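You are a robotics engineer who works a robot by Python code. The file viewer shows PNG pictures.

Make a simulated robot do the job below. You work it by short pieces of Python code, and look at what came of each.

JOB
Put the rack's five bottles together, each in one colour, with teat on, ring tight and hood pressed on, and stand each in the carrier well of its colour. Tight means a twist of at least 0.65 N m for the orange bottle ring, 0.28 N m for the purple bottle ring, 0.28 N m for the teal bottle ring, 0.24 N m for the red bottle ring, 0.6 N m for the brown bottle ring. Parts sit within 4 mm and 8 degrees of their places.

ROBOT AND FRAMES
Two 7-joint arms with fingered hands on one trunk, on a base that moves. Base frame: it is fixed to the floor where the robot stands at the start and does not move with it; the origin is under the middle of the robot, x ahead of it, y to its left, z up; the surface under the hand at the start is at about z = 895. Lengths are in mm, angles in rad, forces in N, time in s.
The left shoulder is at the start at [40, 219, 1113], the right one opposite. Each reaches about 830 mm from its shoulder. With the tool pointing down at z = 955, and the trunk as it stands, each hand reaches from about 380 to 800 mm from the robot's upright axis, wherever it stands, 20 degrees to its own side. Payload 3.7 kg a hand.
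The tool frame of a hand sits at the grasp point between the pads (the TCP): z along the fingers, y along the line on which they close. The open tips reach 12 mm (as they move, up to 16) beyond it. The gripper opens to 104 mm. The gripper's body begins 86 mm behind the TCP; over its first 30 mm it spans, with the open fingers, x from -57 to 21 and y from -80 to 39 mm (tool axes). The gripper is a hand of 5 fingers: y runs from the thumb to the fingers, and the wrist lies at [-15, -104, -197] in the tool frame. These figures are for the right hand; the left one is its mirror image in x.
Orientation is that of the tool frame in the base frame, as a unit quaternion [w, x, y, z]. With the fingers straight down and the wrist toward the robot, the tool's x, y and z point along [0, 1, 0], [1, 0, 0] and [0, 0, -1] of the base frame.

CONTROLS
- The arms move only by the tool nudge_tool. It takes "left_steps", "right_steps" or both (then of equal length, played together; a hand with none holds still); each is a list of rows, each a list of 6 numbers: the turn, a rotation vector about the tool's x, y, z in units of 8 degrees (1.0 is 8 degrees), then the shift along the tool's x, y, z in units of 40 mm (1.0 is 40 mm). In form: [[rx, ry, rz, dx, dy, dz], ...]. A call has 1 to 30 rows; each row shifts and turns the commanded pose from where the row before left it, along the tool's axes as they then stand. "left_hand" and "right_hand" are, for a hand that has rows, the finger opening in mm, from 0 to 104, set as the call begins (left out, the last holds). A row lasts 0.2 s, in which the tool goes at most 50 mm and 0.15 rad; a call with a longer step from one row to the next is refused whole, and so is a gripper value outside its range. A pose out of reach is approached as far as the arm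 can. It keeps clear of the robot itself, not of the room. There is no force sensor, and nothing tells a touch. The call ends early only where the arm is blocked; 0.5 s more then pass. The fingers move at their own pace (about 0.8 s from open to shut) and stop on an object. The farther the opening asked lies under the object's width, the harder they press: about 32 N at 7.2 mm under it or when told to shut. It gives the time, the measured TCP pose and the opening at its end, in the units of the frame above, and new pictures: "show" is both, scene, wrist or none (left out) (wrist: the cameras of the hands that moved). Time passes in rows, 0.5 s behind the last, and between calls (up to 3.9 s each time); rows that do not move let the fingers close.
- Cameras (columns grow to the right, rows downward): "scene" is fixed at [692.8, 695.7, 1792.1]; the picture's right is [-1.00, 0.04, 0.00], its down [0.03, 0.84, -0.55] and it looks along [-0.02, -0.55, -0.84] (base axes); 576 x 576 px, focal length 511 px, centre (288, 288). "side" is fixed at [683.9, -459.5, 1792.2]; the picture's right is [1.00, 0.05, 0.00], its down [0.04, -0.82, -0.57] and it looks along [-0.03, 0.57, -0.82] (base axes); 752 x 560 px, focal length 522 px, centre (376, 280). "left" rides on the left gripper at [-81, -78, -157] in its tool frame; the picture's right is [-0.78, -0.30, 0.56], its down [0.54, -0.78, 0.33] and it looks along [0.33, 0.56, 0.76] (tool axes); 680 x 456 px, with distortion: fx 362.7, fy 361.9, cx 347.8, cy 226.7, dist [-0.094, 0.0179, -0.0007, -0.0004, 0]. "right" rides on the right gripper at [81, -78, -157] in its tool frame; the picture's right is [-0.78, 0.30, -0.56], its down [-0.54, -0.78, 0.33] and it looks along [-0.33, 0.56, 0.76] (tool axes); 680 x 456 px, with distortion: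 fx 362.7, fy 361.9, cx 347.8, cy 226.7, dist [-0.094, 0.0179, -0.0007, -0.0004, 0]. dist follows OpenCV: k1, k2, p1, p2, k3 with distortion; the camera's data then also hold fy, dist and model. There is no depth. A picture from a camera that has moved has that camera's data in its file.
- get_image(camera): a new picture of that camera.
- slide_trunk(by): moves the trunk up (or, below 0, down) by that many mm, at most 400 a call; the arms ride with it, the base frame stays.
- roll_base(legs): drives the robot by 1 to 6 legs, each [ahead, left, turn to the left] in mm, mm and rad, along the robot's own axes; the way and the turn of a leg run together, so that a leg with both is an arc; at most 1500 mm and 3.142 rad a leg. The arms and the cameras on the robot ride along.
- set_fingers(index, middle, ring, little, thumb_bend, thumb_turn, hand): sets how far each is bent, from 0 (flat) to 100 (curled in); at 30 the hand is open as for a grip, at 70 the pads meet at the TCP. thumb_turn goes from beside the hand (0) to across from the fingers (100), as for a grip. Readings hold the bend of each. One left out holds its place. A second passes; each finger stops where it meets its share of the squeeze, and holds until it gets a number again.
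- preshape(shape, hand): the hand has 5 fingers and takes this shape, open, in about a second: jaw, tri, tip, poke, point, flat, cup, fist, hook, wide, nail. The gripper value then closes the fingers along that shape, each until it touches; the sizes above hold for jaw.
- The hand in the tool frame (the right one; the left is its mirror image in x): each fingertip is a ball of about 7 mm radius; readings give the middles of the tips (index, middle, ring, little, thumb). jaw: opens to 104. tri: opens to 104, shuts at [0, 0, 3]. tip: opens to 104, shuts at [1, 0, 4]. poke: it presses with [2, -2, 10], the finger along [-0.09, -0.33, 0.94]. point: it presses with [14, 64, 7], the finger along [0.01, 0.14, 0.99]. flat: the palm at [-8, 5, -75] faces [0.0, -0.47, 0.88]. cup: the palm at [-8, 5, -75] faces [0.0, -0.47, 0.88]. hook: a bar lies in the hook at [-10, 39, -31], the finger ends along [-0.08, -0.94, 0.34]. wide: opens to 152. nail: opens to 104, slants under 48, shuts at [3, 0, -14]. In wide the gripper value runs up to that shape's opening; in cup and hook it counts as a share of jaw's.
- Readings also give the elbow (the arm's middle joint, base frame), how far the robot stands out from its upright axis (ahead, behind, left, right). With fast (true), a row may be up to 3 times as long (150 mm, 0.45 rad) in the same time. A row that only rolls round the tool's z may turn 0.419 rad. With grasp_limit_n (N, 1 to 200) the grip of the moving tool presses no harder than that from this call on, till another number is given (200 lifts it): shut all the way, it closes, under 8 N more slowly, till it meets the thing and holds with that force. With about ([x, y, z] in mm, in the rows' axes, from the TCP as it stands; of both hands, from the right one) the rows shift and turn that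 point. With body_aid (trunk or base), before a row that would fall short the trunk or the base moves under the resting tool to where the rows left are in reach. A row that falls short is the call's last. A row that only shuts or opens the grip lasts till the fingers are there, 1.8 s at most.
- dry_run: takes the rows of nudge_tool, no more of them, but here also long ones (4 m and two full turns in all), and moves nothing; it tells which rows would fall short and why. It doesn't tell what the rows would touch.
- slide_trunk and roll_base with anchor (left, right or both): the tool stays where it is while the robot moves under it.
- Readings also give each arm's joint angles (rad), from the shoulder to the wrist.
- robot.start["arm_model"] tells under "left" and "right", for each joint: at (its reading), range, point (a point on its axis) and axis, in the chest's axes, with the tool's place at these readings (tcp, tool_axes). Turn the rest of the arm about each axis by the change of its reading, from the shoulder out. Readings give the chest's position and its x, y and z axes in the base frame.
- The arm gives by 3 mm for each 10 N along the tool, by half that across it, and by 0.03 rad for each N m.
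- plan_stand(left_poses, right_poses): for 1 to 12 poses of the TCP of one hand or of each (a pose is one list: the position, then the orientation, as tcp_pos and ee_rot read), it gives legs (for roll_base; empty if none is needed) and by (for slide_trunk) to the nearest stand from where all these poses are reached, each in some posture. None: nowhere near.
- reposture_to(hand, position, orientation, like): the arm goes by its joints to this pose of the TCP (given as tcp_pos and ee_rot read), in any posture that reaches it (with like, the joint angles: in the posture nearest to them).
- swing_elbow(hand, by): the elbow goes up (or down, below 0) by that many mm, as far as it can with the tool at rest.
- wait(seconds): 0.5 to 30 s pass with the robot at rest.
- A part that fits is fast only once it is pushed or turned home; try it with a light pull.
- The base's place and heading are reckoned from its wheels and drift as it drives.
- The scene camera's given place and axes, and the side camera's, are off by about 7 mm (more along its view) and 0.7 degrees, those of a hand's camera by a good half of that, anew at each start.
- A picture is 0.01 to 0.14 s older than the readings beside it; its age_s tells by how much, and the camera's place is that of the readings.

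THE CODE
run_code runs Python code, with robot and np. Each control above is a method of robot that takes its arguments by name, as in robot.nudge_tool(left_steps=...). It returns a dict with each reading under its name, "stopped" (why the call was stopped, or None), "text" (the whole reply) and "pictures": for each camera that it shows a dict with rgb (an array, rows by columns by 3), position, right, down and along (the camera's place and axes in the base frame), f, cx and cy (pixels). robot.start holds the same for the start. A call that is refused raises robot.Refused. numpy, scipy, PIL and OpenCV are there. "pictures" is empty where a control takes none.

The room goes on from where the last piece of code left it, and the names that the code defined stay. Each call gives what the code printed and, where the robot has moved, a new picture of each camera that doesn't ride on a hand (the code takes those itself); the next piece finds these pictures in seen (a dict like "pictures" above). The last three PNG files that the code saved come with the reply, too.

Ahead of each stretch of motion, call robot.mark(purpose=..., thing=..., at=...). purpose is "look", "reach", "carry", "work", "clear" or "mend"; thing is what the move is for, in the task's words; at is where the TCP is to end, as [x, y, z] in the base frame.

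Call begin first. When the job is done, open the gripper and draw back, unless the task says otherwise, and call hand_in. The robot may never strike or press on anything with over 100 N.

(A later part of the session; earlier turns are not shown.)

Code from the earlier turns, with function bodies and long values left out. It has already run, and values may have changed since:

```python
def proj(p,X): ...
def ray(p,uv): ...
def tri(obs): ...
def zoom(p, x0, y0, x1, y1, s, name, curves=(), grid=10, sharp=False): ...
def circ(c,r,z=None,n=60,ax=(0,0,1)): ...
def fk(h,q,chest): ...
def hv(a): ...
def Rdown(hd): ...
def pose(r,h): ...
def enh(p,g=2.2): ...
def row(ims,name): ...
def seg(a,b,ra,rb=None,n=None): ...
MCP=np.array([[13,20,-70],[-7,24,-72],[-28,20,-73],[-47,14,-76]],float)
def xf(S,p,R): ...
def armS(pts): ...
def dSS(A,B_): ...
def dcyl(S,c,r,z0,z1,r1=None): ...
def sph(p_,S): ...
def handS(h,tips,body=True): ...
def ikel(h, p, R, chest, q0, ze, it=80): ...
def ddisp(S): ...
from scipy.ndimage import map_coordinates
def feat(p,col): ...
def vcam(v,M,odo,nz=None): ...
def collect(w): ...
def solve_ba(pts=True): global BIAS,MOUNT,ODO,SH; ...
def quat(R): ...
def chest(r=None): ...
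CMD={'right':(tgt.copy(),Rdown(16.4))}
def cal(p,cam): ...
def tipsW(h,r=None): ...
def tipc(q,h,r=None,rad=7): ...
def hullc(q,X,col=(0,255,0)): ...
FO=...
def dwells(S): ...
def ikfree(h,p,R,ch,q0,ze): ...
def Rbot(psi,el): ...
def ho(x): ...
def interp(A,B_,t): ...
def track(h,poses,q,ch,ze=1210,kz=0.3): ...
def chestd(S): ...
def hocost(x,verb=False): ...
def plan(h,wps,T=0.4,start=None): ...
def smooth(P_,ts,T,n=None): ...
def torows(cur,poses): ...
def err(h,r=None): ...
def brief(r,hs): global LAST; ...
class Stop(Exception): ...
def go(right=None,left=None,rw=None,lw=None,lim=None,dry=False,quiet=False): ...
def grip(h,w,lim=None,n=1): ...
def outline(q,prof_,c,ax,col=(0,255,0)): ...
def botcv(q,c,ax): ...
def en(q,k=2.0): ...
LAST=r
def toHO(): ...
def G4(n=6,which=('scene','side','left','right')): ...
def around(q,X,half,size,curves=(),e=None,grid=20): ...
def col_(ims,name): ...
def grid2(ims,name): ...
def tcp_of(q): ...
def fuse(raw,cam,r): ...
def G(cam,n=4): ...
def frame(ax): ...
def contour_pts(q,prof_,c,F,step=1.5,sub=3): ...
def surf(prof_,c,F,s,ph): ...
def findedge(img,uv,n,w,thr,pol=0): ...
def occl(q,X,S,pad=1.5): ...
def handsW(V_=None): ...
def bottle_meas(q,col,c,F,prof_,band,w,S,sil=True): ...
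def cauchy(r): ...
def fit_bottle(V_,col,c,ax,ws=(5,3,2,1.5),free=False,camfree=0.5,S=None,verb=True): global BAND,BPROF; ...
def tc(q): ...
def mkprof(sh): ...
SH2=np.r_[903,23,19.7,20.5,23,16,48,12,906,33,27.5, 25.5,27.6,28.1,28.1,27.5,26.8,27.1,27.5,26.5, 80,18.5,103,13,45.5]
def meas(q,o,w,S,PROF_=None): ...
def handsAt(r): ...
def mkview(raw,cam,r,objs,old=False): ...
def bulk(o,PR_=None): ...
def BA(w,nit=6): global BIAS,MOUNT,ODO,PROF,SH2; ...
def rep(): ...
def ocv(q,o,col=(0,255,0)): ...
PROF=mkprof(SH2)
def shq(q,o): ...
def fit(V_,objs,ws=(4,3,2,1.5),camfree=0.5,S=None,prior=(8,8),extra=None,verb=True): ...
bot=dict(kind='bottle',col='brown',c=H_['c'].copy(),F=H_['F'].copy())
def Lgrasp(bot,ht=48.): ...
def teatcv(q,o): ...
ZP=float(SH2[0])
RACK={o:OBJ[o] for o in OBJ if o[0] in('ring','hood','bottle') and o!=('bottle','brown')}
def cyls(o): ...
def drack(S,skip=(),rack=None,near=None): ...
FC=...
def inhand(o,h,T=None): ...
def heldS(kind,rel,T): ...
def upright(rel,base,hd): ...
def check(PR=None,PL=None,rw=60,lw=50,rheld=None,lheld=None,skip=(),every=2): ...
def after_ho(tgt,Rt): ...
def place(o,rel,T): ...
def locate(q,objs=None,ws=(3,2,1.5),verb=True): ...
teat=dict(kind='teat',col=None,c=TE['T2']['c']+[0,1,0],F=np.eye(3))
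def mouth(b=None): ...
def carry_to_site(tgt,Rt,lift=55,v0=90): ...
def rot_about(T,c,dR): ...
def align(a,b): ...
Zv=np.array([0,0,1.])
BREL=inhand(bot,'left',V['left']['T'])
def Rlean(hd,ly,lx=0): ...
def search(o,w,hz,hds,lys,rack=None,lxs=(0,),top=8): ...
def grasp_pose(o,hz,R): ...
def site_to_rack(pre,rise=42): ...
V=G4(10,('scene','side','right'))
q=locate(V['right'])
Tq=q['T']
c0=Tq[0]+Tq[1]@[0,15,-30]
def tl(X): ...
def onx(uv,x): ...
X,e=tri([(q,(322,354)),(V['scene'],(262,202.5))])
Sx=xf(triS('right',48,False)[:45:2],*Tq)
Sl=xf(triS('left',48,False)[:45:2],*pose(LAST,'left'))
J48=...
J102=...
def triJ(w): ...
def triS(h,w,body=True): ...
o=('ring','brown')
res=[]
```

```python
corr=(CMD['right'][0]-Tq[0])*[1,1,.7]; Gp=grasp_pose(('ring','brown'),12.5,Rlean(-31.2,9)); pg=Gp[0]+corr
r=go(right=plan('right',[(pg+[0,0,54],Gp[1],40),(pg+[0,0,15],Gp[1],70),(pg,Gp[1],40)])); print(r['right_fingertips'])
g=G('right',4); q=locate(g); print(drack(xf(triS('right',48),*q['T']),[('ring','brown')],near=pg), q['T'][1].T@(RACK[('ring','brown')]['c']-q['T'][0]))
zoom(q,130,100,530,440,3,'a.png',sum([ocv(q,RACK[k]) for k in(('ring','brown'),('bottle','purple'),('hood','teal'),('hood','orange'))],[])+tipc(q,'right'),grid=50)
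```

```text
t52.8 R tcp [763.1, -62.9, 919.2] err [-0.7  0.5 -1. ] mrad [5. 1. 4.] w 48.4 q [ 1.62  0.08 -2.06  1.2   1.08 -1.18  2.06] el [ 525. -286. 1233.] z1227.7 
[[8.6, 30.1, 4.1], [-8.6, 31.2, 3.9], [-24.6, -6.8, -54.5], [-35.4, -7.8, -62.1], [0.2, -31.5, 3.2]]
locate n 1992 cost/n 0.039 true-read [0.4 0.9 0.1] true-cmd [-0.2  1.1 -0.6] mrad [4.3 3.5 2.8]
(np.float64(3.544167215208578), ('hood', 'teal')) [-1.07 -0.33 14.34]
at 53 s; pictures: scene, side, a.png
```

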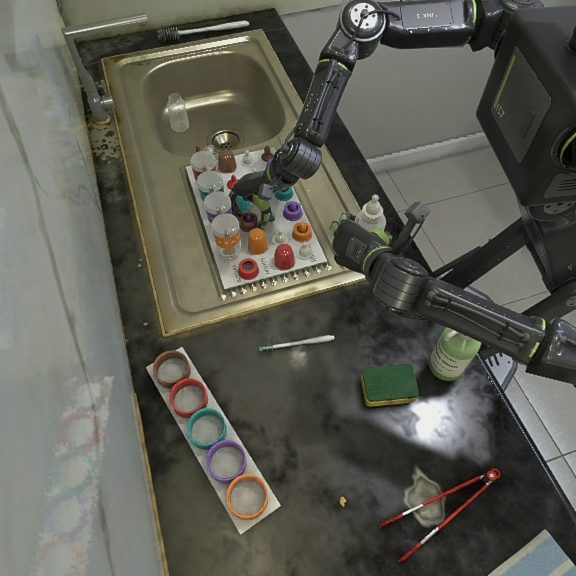

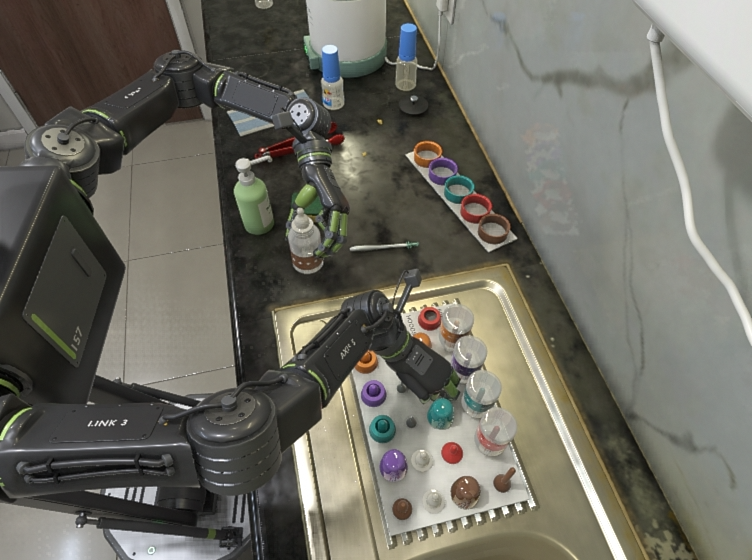

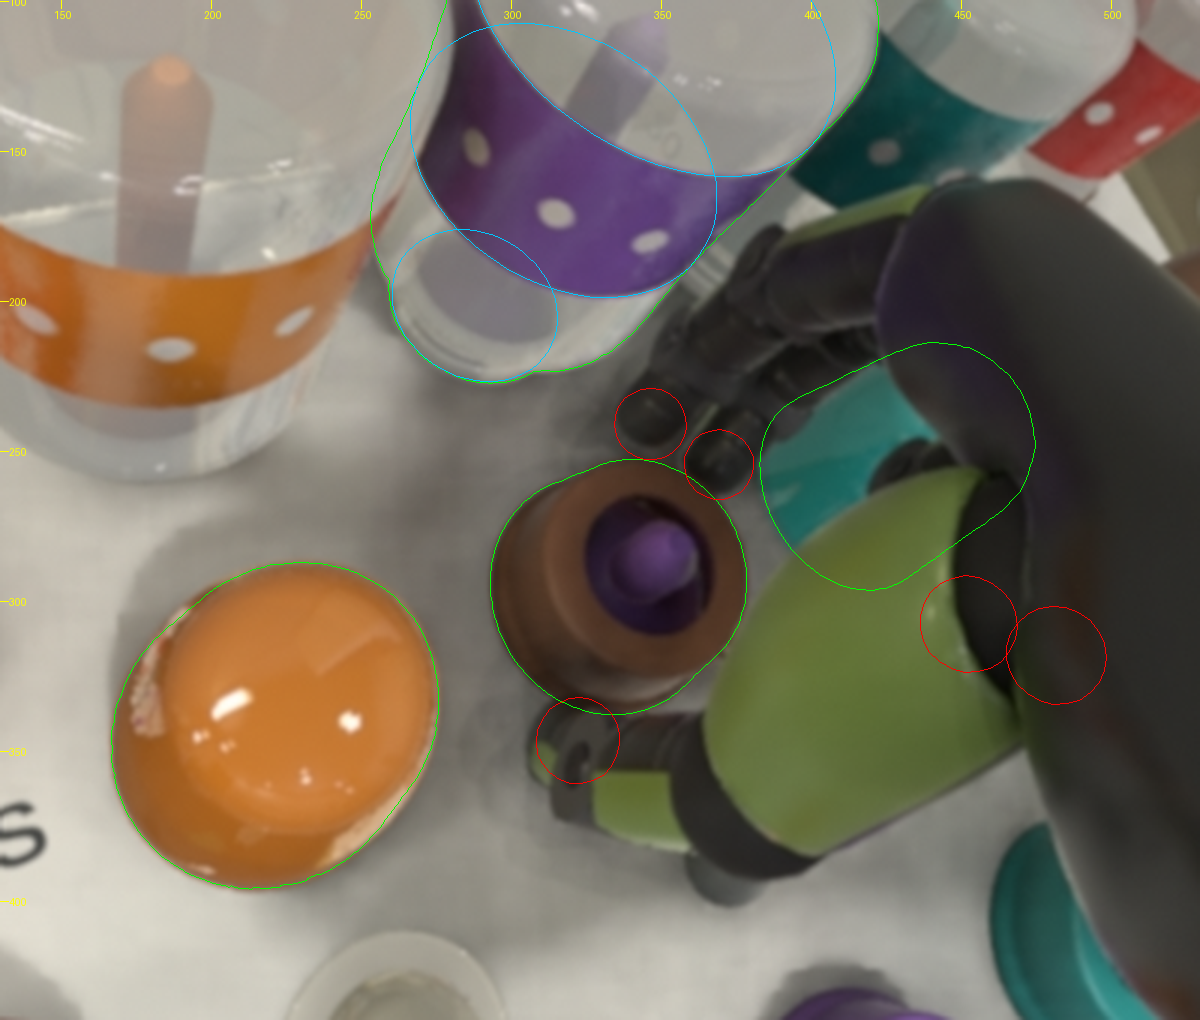

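```python
r=grip('right',25,lim=18)
g=G('right',5); q=locate(g,[o for k,o in RACK.items() if k[0]!='teat' and k!=('ring','brown')])
ring=dict(RACK[('ring','brown')]); ring['prior']=(1.5,1.5); V2=fit({'right':q},[ring],camfree=.05); RREL=inhand(ring,'right',q['T']); print(RREL[0],RREL[1][:,2])
def topose(rel,base,hd,ax=Zv):
    """right TCP pose that holds the part's base at base, axis ax, the pinch at heading hd"""
    a=rel[1][:,2]; y=np.array([0,1.,0])-a*a[1]; y/=np.linalg.norm(y); R=align(Zv,ax)@np.c_[hv(hd),hv(hd+90),Zv]@np.c_[y,np.cross(a,y),a].T
    return np.array(base,float)-R@rel[0],R
SLn=xf(triS('left',49),*pose(LAST,'left')); qq=np.array([1.9,.1,-1.6,1.5,2,-.9,-.1]); s=''
for hd in range(165,29,-15):
    T=topose(RREL,mouth()+[0,0,-15],hd); qq,e,pts=ikel('right',*T,chest(),qq,1300); T2=(mouth()+[0,0,2]-Rdown(hd)@[0,-.6,4],Rdown(hd))
    print(hd,'lean: clear',round(dSS(SLn,xf(triS('right',41),*T)),1),' upright open',round(dSS(SLn,xf(triS('right',48),T2[0]-[0,0,5],T2[1])),1),qq,round(e,1))
```

```text
t53.9 R tcp [763.3, -61.5, 920.1] err [-0.5  1.9 -0.1] mrad [6. 4. 5.] w 36.4 q [ 1.61  0.08 -2.06  1.2   1.09 -1.18  2.05] el [ 525. -286. 1233.] z1227.7 
   tips [9.9, 24.9, 2.5] [-8.7, 25.9, 3.3] [0.3, -26.0, 3.5] [57.0, 57.0, 98.0, 100.0, 56.0, 100.0]
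locate n 1855 cost/n 0.04 true-read [ 0.   0.5 -0.1] true-cmd [-0.8  1.6 -0.4] mrad [4.8 4.1 3.8]
ring brown c [763.8 -60.9 906.1] axis [0.   0.02 1.  ] moved [-0.1  0.3  0.8 -1.1  0.3] sd [0.2 0.2 0.4 1.2 0.9] n {'right': 120}
  cost/n 0.047 cam off {'right': [-0.0, 0.0]}
[-1.03  0.32 13.74] [ 0.18 -0.01 -0.98]
165 lean: clear 7.9  upright open 9.6 [ 1.78 -0.32 -1.57  0.69  2.37 -1.85 -1.57] 34.5
150 lean: clear 4.0  upright open 14.4 [ 1.77 -0.32 -1.57  0.64  2.39 -1.76 -1.38] 14.2
135 lean: clear 1.9  upright open 14.8 [ 1.82 -0.26 -1.69  0.73  2.52 -1.58 -1.19] 0.0
120 lean: clear 4.6  upright open 10.0 [ 1.81 -0.12 -1.62  0.98  2.41 -1.36 -0.88] 0.0
105 lean: clear 6.6  upright open 6.8 [ 1.8  -0.01 -1.59  1.19  2.27 -1.17 -0.55] 0.0
90 lean: clear 1.2  upright open 5.0 [ 1.8   0.07 -1.57  1.36  2.07 -1.04 -0.18] 0.0
75 lean: clear -2.9  upright open -1.9 [ 1.8   0.12 -1.54  1.51  1.82 -0.98  0.25] 0.0
60 lean: clear -5.3  upright open -5.1 [ 1.8   0.13 -1.52  1.62  1.57 -1.02  0.68] 0.0
45 lean: clear -4.2  upright open -3.0 [ 1.79  0.11 -1.5   1.7   1.36 -1.14  1.07] 0.0
30 lean: clear -1.4  upright open -1.1 [ 1.79  0.06 -1.48  1.74  1.23 -1.31  1.39] 0.0
at 54 s; pictures: scene, side
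```

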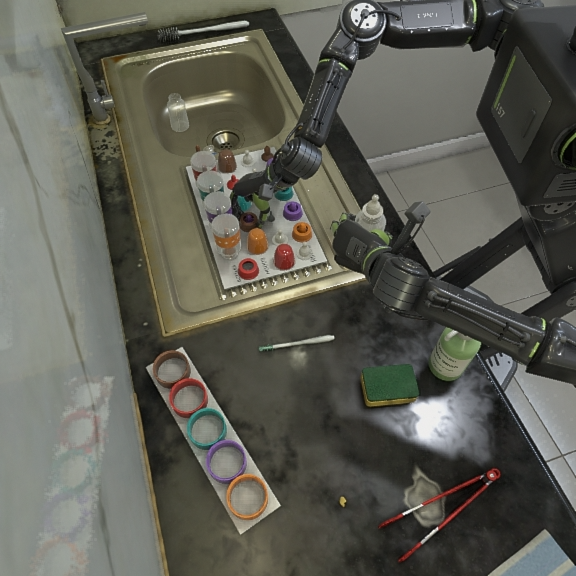

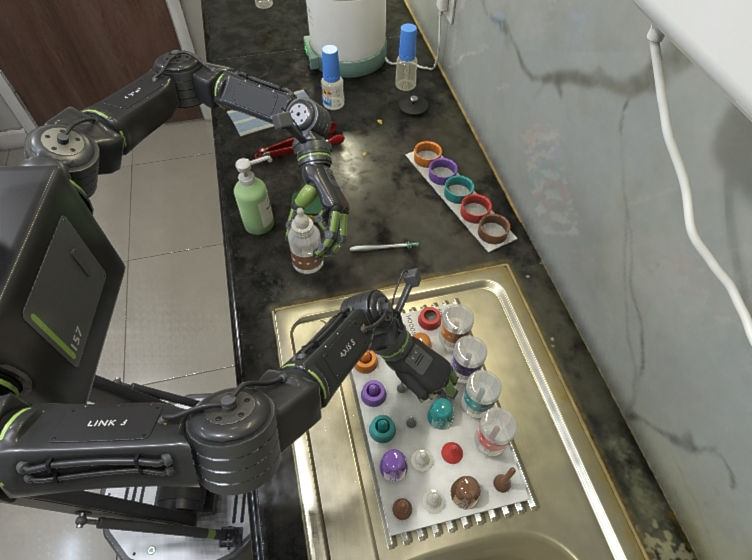

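```python
ch=chest()
for site,hl in (([515,50,1030],-140),([520,20,1030],-140),([500,30,1030],-140),([520,20,1030],-150),([540,0,1030],-150),([520,20,1000],-150)):
    site=np.array(site,float); TL=upright(BREL,site,hl); qL,e,ptL=ikfree('left',*TL,ch,np.array([1.2,1.1,-1.2,1.6,2.4,-1.2,-.1]),1185); SL=np.vstack([xf(triS('left',49),*TL),armS(ptL)[-9:]])
    print(site,hl,'L',qL,'disp',round(ddisp(np.vstack([SL,armS(ptL)]))),'rack',round(drack(SL)[0]))
    qq=np.array([1.9,.1,-1.6,1.5,2,-.9,-.1]); s=''
    for hd in range(175,44,-10):
        T=(site+[0,0,101.3-3]-Rdown(hd)@[0,-.6,4],Rdown(hd)); qq,e,pts=ikel('right',*T,ch,qq,1300); SR=np.vstack([xf(triS('right',47),*T),armS(pts)[-9:]])
        s+=f' {hd}:{dSS(SL,SR):.0f}'+('x' if e>1 else '')+(f'(c{chestd(SR):.0f})' if chestd(SR)<45 else '')
        if hd==165: q165=qq
    print('   ',s,q165)
```

```text
[ 515.   50. 1030.] -140 L [ 1.33  0.98 -1.36  1.72  2.4  -1.14 -0.13] disp 53 rack 145
     175:3 165:4 155:6 145:9 135:13 125:15 115:13 105:10 95:7 85:5 75:5 65:2 55:-3 45:-4 [ 1.8  -0.1  -1.58  1.03  2.44 -1.68 -1.58]
[ 520.   20. 1030.] -140 L [ 1.35  0.91 -1.38  1.73  2.38 -1.08 -0.08] disp 51 rack 135
     175:3 165:4 155:6 145:9 135:13 125:15 115:13 105:10 95:7 85:5 75:5 65:2 55:-3 45:-4 [ 1.8   0.   -1.58  1.14  2.43 -1.68 -1.57]
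[ 500.   30. 1030.] -140 L [ 1.33  0.98 -1.37  1.81  2.37 -1.07 -0.07] disp 53 rack 146
     175:3 165:4 155:6 145:9 135:13 125:15 115:13 105:10 95:7 85:5 75:5 65:2 55:-3(c42) 45:-4(c42) [ 1.8  -0.01 -1.56  1.2   2.43 -1.64 -1.51]
[ 520.   20. 1030.] -150 L [ 1.37  0.81 -1.4   1.6   2.43 -1.25 -0.21] disp 48 rack 132
     175:2 165:3 155:4 145:6 135:9 125:13 115:15 105:13 95:10 85:7 75:5 65:5 55:2 45:-3 [ 1.8   0.   -1.58  1.14  2.43 -1.68 -1.57]
[ 540.    0. 1030.] -150 L [ 1.39  0.72 -1.41  1.51  2.43 -1.24 -0.2 ] disp 45 rack 124
     175:2 165:3 155:4 145:6 135:9 125:13 115:15 105:13 95:10 85:7 75:5 65:5 55:2 45:-3 [ 1.8   0.04 -1.6   1.11  2.43 -1.72 -1.63]
[ 520.   20. 1000.] -150 L [ 1.38  0.81 -1.51  1.58  2.47 -1.19 -0.3 ] disp 45 rack 105
     175:2 165:3 155:4 145:6 135:9 125:13 115:15 105:13 95:10 85:7 75:5 65:5 55:2 45:-3 [ 1.81  0.01 -1.69  1.17  2.48 -1.59 -1.63]
at 54 s; pictures: none, as the robot has not moved
```

```python
RACK.pop(('ring','brown'))
SITE2=np.array([522,35,1030.]); HL2=-145; H0=165
place(bot,BREL,pose(LAST,'left')); BREL=inhand(bot,'left',pose(LAST,'left'))
L2=upright(BREL,SITE2,HL2); M2=SITE2+[0,0,SH2[22]]
def heading(R): return np.degrees(np.arctan2(R[1,1],R[0,1]))
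def carry_turn(rel,base,hd,lift,rise=14):
    p,R=CMD['right']; T=topose(rel,base,hd); h0=heading(R); up=p+[0,0,lift]; wp=[(p+[0,0,15],R,55),(up,R,130)]
    for t,tz in ((.33,.6),(.66,1),(.92,1)):
        Tm=topose(rel,base,h0+(hd-h0)*t); wp.append((np.r_[up[:2]+(T[0][:2]-up[:2])*t,up[2]+(T[0][2]+rise-up[2])*tz],Tm[1],210,.72))
    return plan('right',wp+[(T[0],T[1],100,.6)])
PR=carry_turn(RREL,M2+[0,0,46],H0,105); PL=[CMD['left']]*2+plan('left',[(L2[0],L2[1],30,.2)],T=1.0)
check(PR,PL,rw=40,rheld=('ring',RREL),lheld=('bottle',BREL)); rr=go(PR,PL,dry=True)
```

```text
31 rows
  R-L [107, 109, 113, 119, 126, 135, 137, 130, 129, 130, 121, 111, 99, 88, 78, 69, 61, 55, 49, 45, 44, 42, 39, 37, 36, 37, 39, 37, 29, 25, 23]
  R-rack [-22, -22, -12, 5, 6, 15, 30, 46, 63, 78, 95, 111, 125, 139, 151, 165, 179, 192, 205, 218, 231, 237, 239, 241, 243, 246, 249, 250, 248, 247, 246]
  L-rack 128  disp 26  chest 128  mgR 5  mgL 56  ikerr 24
  end R [ 1.85 -0.26 -1.44  0.7   2.36 -1.96 -1.5 ] [ 485. -184. 1313.] L [ 1.21  0.85 -1.17  1.64  2.3  -1.27 -0.09] [ 350.  370. 1156.]
every row is in reach
left fingertips at the last pose, as now bent (base frame): [[533.0, 7.0, 1084.0], [543.0, 13.0, 1070.0], [575.0, 78.0, 1101.0], [584.0, 86.0, 1095.0], [503.0, 60.0, 1079.0]]
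right fingertips at the last pose, as now bent (base frame): [[496.0, 34.0, 1190.0], [501.0, 51.0, 1187.0], [538.0, 69.0, 1246.0], [541.0, 79.0, 1251.0], [547.0, 29.0, 1189.0]]
at 54 s; pictures: scene, side
```

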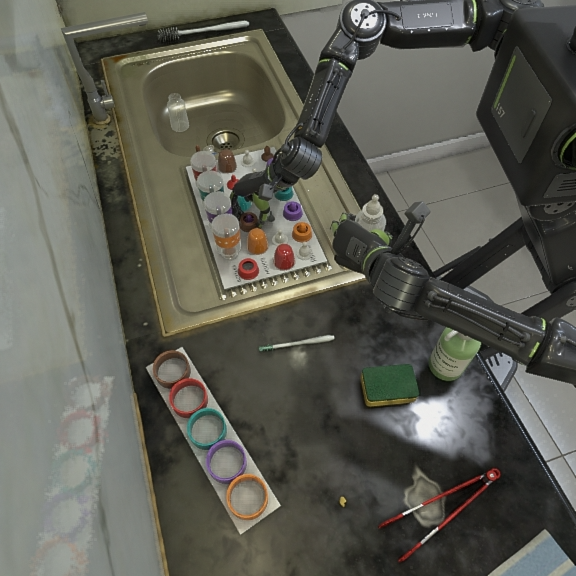

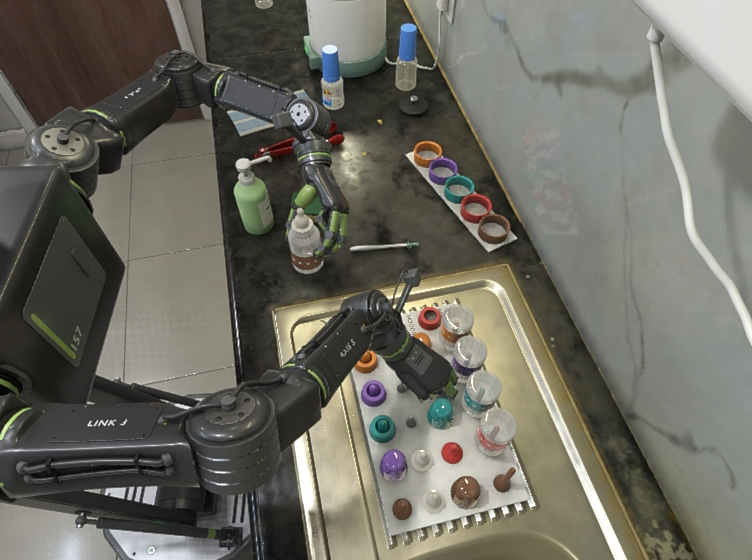

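```python
robot.mark(purpose='carry',thing='brown ring onto the brown bottle',at=list(M2+[0,0,0]))
r=robot.swing_elbow(hand='left',by=45); brief(r,['left'])
PR=carry_turn(RREL,M2+[0,0,46],150,105); PL=[CMD['left']]*2+plan('left',[(L2[0],L2[1],30,.2)],T=1.0)
check(PR,PL,rw=40,rheld=('ring',RREL),lheld=('bottle',BREL))
r=go(PR,PL); print(r['right_fingertips'])
V=G4(5); place(bot,BREL,V['left']['T']); teat['c']=mouth(); teat['F']=bot['F'].copy(); place(ring,RREL,V['right']['T']); ring['prior']=(2,2.5); teat['prior']=(1.5,1.5)
V2=fit(V,[bot,teat,ring],ws=(3,2,1.5),camfree=.7); print('teat->mouth',mouth()-teat['c'],'ring->mouth',mouth()-ring['c'])
grid2([around(V2[k],mouth()+[0,0,25],60,700,ocv(V2[k],bot)[:1]+teatcv(V2[k],teat)+ocv(V2[k],ring,(255,0,255))) for k in V2],'a.png')
```

```text
t55.2 L tcp [532.0, 107.9, 1079.6] err [ 0.6  0.4 -0.5] mrad [-5.  3.  0.] w 41.5 q [ 1.53  1.23 -1.63  1.84  2.49 -0.87 -0.1 ] el [ 255.  427. 1222.] z1225.9 
30 rows
  R-L [107, 109, 112, 118, 124, 133, 138, 131, 129, 129, 119, 110, 97, 86, 76, 67, 60, 52, 47, 45, 43, 40, 37, 36, 37, 39, 37, 30, 25, 23]
  R-rack [-22, -22, -14, 5, 6, 13, 29, 45, 63, 79, 96, 114, 128, 142, 155, 169, 183, 198, 211, 225, 235, 238, 240, 243, 245, 248, 250, 248, 247, 246]
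  L-rack 128  disp 72  chest 140  mgR 11  mgL 31  ikerr 0
  end R [ 1.77 -0.14 -1.3   0.87  2.27 -1.9  -1.19] [ 503. -218. 1295.] L [ 1.52  0.89 -1.6   1.65  2.55 -1.13 -0.26] [ 353.  378. 1213.]
t61.6 R tcp [522.9, 35.3, 1189.7] err [ 0.1 -0.8 -1.3] mrad [-1.  2. -4.] w 33.5 q [ 1.85 -0.12 -1.48  0.9   2.43 -1.82 -1.24] el [ 500. -226. 1320.] z1229.1 
t61.6 L tcp [523.0, 36.3, 1078.6] err [-0.4 -0.3 -0.6] mrad [-1.  2.  3.] w 41.8 q [ 1.52  0.9  -1.61  1.66  2.55 -1.12 -0.26] el [ 352.  376. 1219.] z1229.1 
[[9.3, 25.6, 3.8], [-8.9, 25.0, 4.4], [-24.8, -4.1, -65.4], [-37.0, -5.8, -71.2], [0.3, -24.5, 3.6]]
bottle brown c [ 521.1   35.1 1031.5] axis [ 0.02 -0.02  1.  ] moved [-0.2 -0.1  1.3 -0.2  1.7] sd [0.4 0.3 0.3 0.2 0.2] n {'scene': 33, 'side': 45, 'left': 177, 'right': 72}
teat None c [ 523.1   33.7 1131.8] axis [ 0.05 -0.02  1.  ] moved [ 1.4 -0.9  0.2 -1.1  2.6] sd [0.4 0.4 0.4 0.6 0.7] n {'scene': 15, 'side': 20, 'left': 125, 'right': 33}
ring brown c [ 521.2   33.9 1174.8] axis [0.02 0.04 1.  ] moved [-0.5 -0.9 -1.5  2.1 -1. ] sd [0.4 0.4 0.3 1.  0.5] n {'scene': 7, 'side': 0, 'left': 72, 'right': 125}
  cost/n 0.109 cam off {'scene': [0.4, 0.1], 'side': [0.4, -1.5], 'left': [0.0, -1.2], 'right': [-0.7, 0.1]}
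teat->mouth [ 0.32 -0.65  1.02] ring->mouth [  2.24  -0.85 -41.97]
at 62 s; pictures: scene, side, a.png
```

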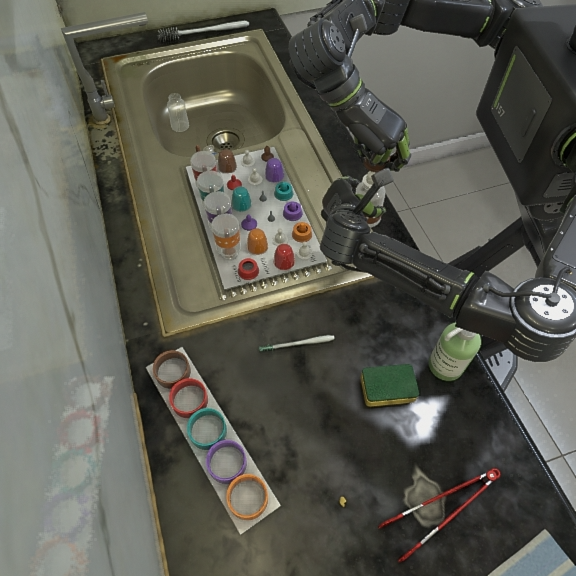

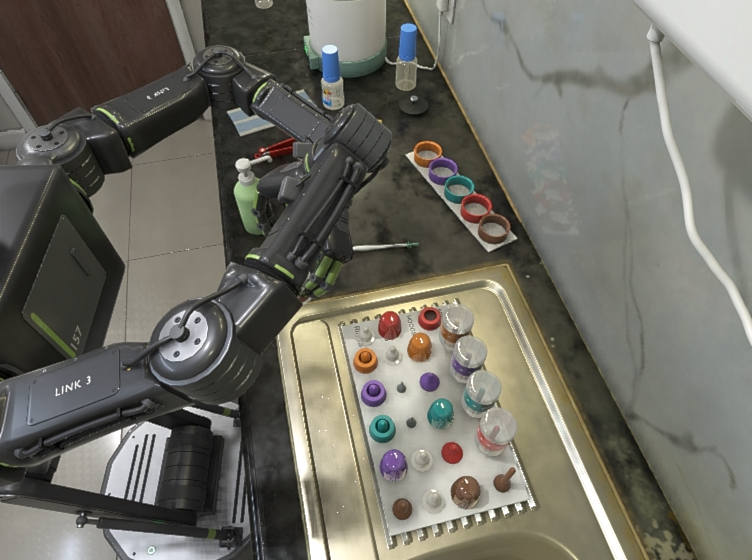

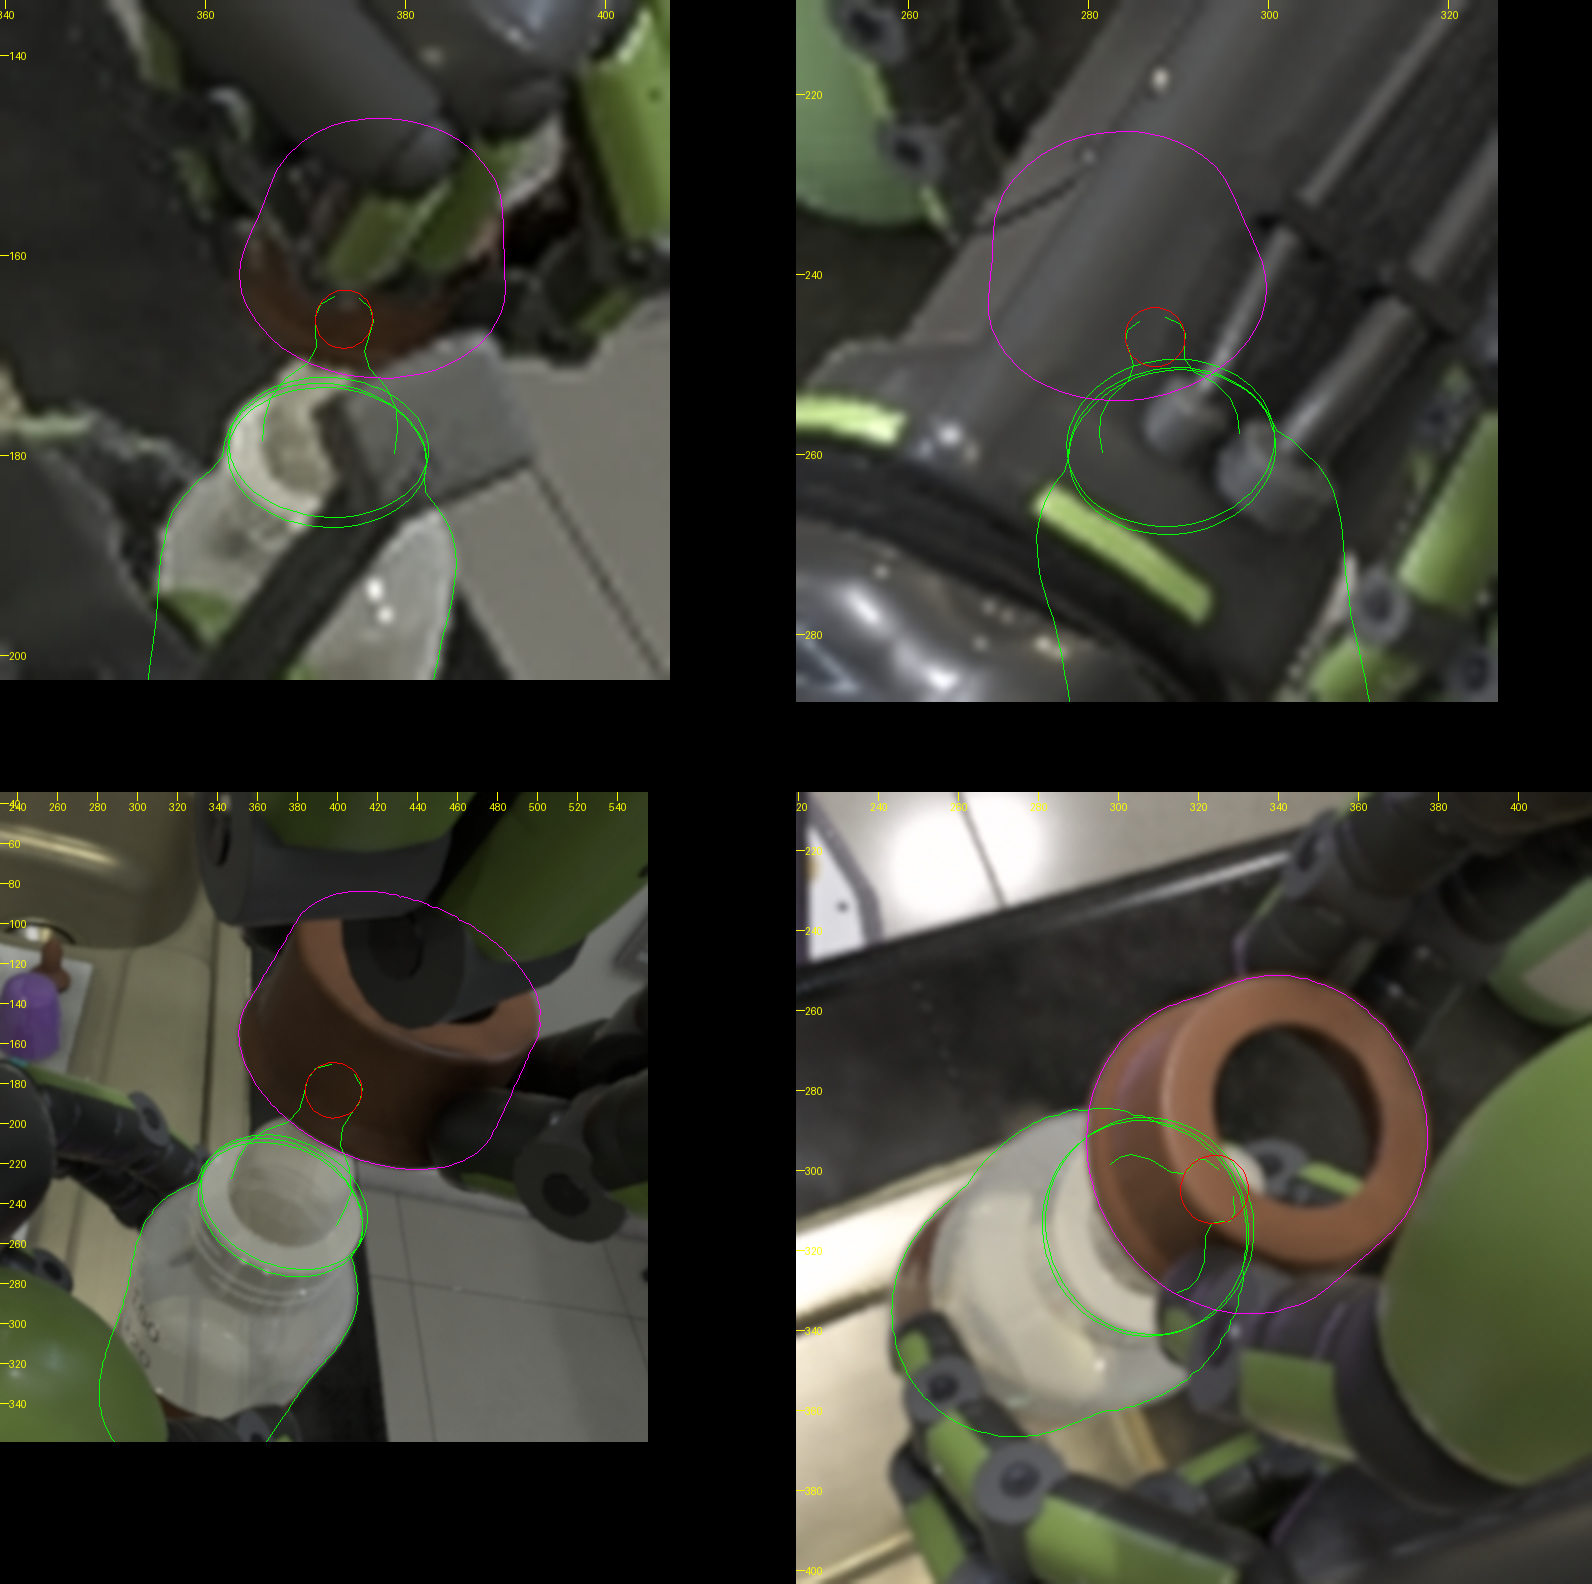

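```python
PROF['teat']=np.array([(18,0),(18,2.3),(12.2,2.4),(12.3,8),(11.8,13),(10.2,18),(7.2,22),(4.7,25),(4.4,27.5),(5.1,31),(5.3,33.5),(4.4,36.5),(2.2,38.3)],float)
PROF['hole']=np.array([(12.8,20.0),(12.8,20.0)])
def handsAt(r):
    S=[]
    for h in('left','right'):
        p,R=pose(r,h); t=r[h+'_fingertips']; w=(t[0][1]+t[1][1])/2-t[4][1]-14.1
        S.append(xf(triS(h,w) if r[h+'_shape']=='tri' else handS(h,np.array(t)*([-1,1,1] if h=='left' else 1)),p,R))
        S.append(armS(fk(h,r[h+'_joint angles'],chest(r))[2]))
    return np.vstack(S)
def occl(q,X,S,pad=1.5):
    if S is None: return np.zeros(len(X),bool)
    w=S[:,:3]-q['position']; keep=np.linalg.norm(w,axis=1)>S[:,3]+12; S=S[keep]; w=w[keep]
    d=X-q['position']; L=np.linalg.norm(d,axis=1); d/=L[:,None]; t=d@w.T; dist=np.sqrt(np.maximum((w*w).sum(1)[None]-t*t,0))
    return ((dist<S[:,3]+pad)&(t<L[:,None]+2)&(t>15)).any(1)
_meas=meas
def meas(q,o,w,S,PROF_=None):
    out=_meas(q,o,w,S,PROF_)
    if o['kind']=='ring' and out and q.get('cam') in('left','right') and not o.get('nohole'):
        ph=np.linspace(0,2*np.pi,70,endpoint=False); s=np.zeros(70); X=surf(PROF['hole'],o['c'],o['F'],s,ph); uv=proj(q,X); t=np.roll(uv,-1,0)-np.roll(uv,1,0); t/=np.linalg.norm(t,axis=1)[:,None]; n=np.c_[t[:,1],-t[:,0]]
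        n*=np.sign(np.sum(n*(uv-uv.mean(0)),1))[:,None]; e,ok=findedge(q['f32'].astype(np.float32),uv,n,w,4); ft=feat(q,o['col']); ok&=~occl(q,X,S)&(map_coordinates(ft,[(e+2*n)[:,1],(e+2*n)[:,0]],order=1,mode='nearest')>.4)
        if 'teat' in o: ok&=~occl(q,X,bulkteat(o['teat']))
        out.append(('hole',s[ok],ph[ok],e[ok],n[ok]))
    return out
def bulkteat(t): a=t['F'][:,2]; return np.vstack([seg(t['c']+a*8,t['c']+a*13,11.5),seg(t['c']+a*22,t['c']+a*33,5)])
def ringcv(q,o): return ocv(q,o,(255,0,255))+[(circ(o['c']+o['F'][:,2]*PROF['hole'][0,1],PROF['hole'][0,0],ax=o['F'][:,2]),(255,255,0))]
def ontop(t): t['c']=mouth(); t['F']=bot['F'].copy()
place(bot,BREL,V['left']['T']); ontop(teat); place(ring,RREL,V['right']['T']); bot['prior']=(1.5,1.); teat['prior']=(1,.7); ring['prior']=(2,3)
V2=fit(V,[bot,teat,ring],ws=(3,2,1.5),camfree=.7); print('teat->mouth',mouth()-teat['c'],'ring->mouth',mouth()-ring['c'],'ring in hand',inhand(ring,'right',V['right']['T'])[0])
row([around(V2[k],mouth()+[0,0,25],50,800,ocv(V2[k],bot)+teatcv(V2[k],teat)+ringcv(V2[k],ring)) for k in ('left','right')],'a.png')
```

```text
bottle brown c [ 521.2   35.1 1031.2] axis [ 0.02 -0.02  1.  ] moved [-0.1  0.   0.9 -0.3  1.6] sd [0.4 0.3 0.3 0.2 0.3] n {'scene': 23, 'side': 12, 'left': 178, 'right': 74}
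teat None c [ 523.3   33.7 1131. ] axis [-0.01 -0.01  1.  ] moved [ 0.6 -0.6 -0.5  0.8  0. ] sd [0.4 0.4 0.4 0.6 0.6] n {'scene': 15, 'side': 0, 'left': 126, 'right': 32}
ring brown c [ 521.2   33.9 1174.2] axis [0.02 0.03 1.  ] moved [-0.4 -0.9 -2.1  1.9 -1.2] sd [0.4 0.4 0.3 0.5 0.4] n {'scene': 8, 'side': 0, 'left': 74, 'right': 195}
  cost/n 0.122 cam off {'scene': [0.3, 0.3], 'side': [-0.6, -0.9], 'left': [-0.2, -0.8], 'right': [-0.7, 0.2]}
teat->mouth [ 0.16 -0.48  1.41] ring->mouth [  2.27  -0.68 -41.73] ring in hand [-0.03  0.25 16.01]
at 62 s; pictures: a.png
```

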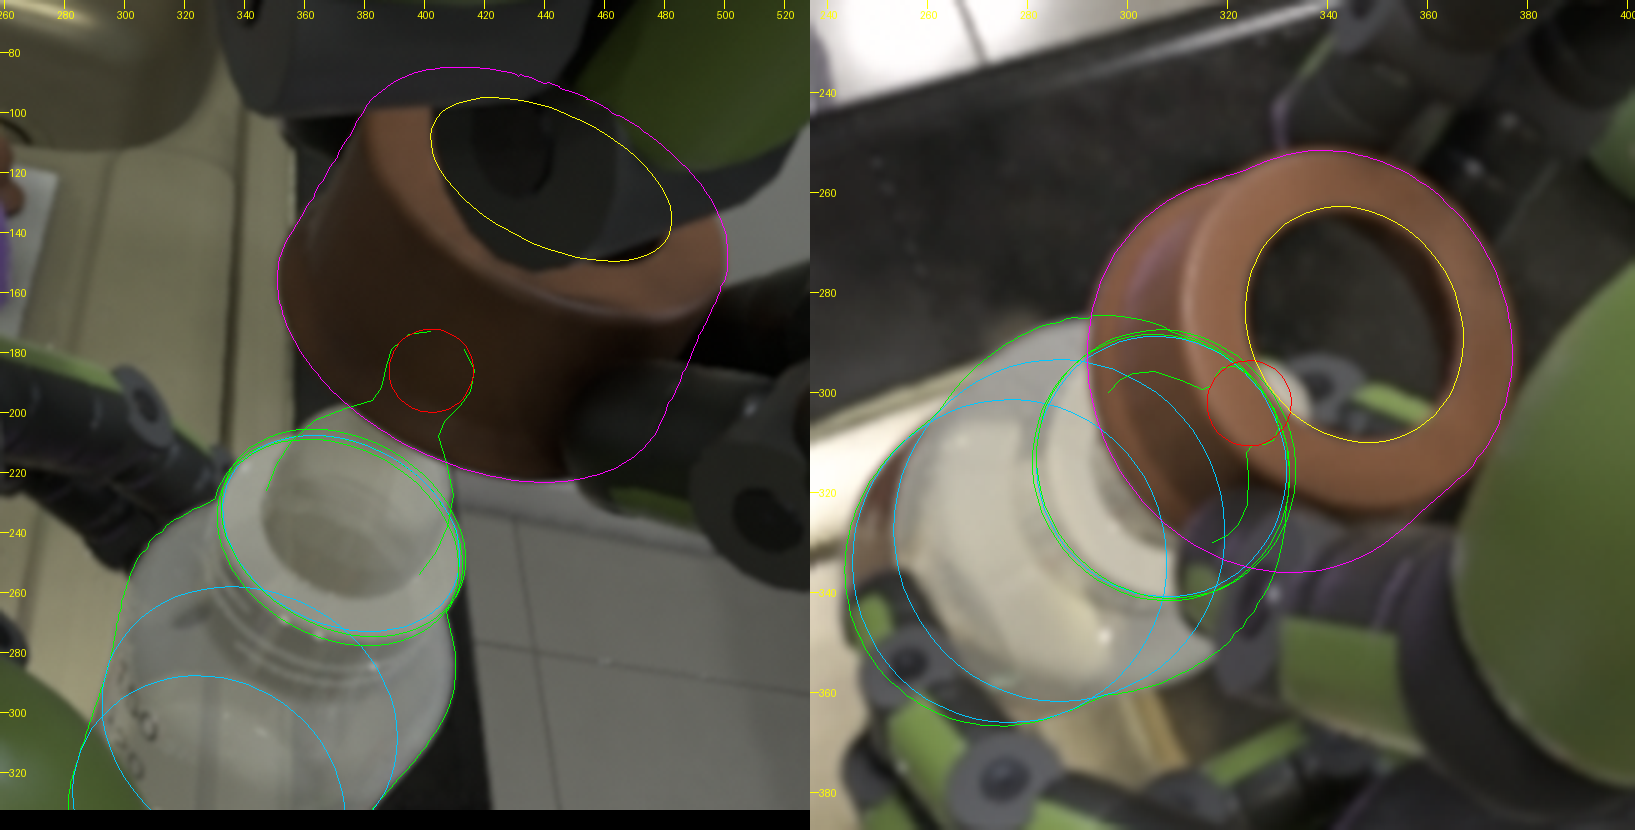

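```python
def movepart(o,base,ax,h='right'):
    dR=align(o['F'][:,2],np.array(ax,float)/np.linalg.norm(ax)); p,R=CMD[h]; return np.array(base)+dR@(p-o['c']),dR@R
RREL=inhand(ring,'right',V['right']['T'])
axb=np.array([.01,-.01,1]); T=movepart(ring,np.r_[523.4,33.7,mouth()[2]+6],axb)
r=go(right=plan('right',[(T[0]+[0,0,26],T[1],35,.15),(T[0],T[1],40)])); print(r['right_fingertips'])
V=G4(6); place(bot,BREL,V['left']['T']); ontop(teat); place(ring,RREL,V['right']['T']); ring['teat']=teat; ring['prior']=(1.5,1.5)
V2=fit(V,[bot,teat,ring],ws=(3,2,1.5),camfree=.7); print('teat->mouth',mouth()-teat['c'],'ring->mouth',mouth()-ring['c'],'ring in hand',inhand(ring,'right',V['right']['T'])[0])
row([around(V2[k],mouth()+[0,0,10],45,800,ocv(V2[k],bot)+teatcv(V2[k],teat)+ringcv(V2[k],ring)) for k in ('left','right')],'a.png')
row([around(V2[k],mouth()+[0,0,10],45,800,e=1.6) for k in ('left','right')],'b.png')
```

```text
t63.3 R tcp [525.1, 36.3, 1156.2] err [0.3 1.1 0.8] mrad [-0. -2. -3.] w 33.5 q [ 1.78 -0.06 -1.48  1.02  2.37 -1.72 -1.26] el [ 508. -246. 1297.] z1229.1 
[[9.3, 25.6, 3.8], [-8.9, 25.0, 4.4], [-24.8, -4.1, -65.4], [-37.0, -5.8, -71.2], [0.3, -24.5, 3.6]]
bottle brown c [ 521.1   35.2 1031. ] axis [ 0.02 -0.01  1.  ] moved [-0.2  0.2  0.5 -0.5  1.4] sd [0.4 0.3 0.5 0.2 0.4] n {'scene': 17, 'side': 0, 'left': 70, 'right': 92}
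teat None c [ 522.1   33.5 1131.4] axis [ 0. -0.  1.] moved [-0.3 -0.9 -0.4 -0.   0.1] sd [0.4 0.4 0.4 0.6 0.6] n {'scene': 8, 'side': 0, 'left': 27, 'right': 45}
ring brown c [ 522.9   35.7 1140.9] axis [ 0.01 -0.03  1.  ] moved [-0.   0.5  0.5 -1.1  0.1] sd [0.4 0.4 0.3 0.4 0.5] n {'scene': 9, 'side': 0, 'left': 30, 'right': 191}
  cost/n 0.101 cam off {'scene': [0.2, 0.8], 'side': [0.0, -0.0], 'left': [-0.2, -0.9], 'right': [-0.2, 0.1]}
teat->mouth [1.28 0.34 0.88] ring->mouth [ 0.41 -1.84 -8.69] ring in hand [-0.53  0.6  15.41]
at 63 s; pictures: scene, side, a.png, b.png
```

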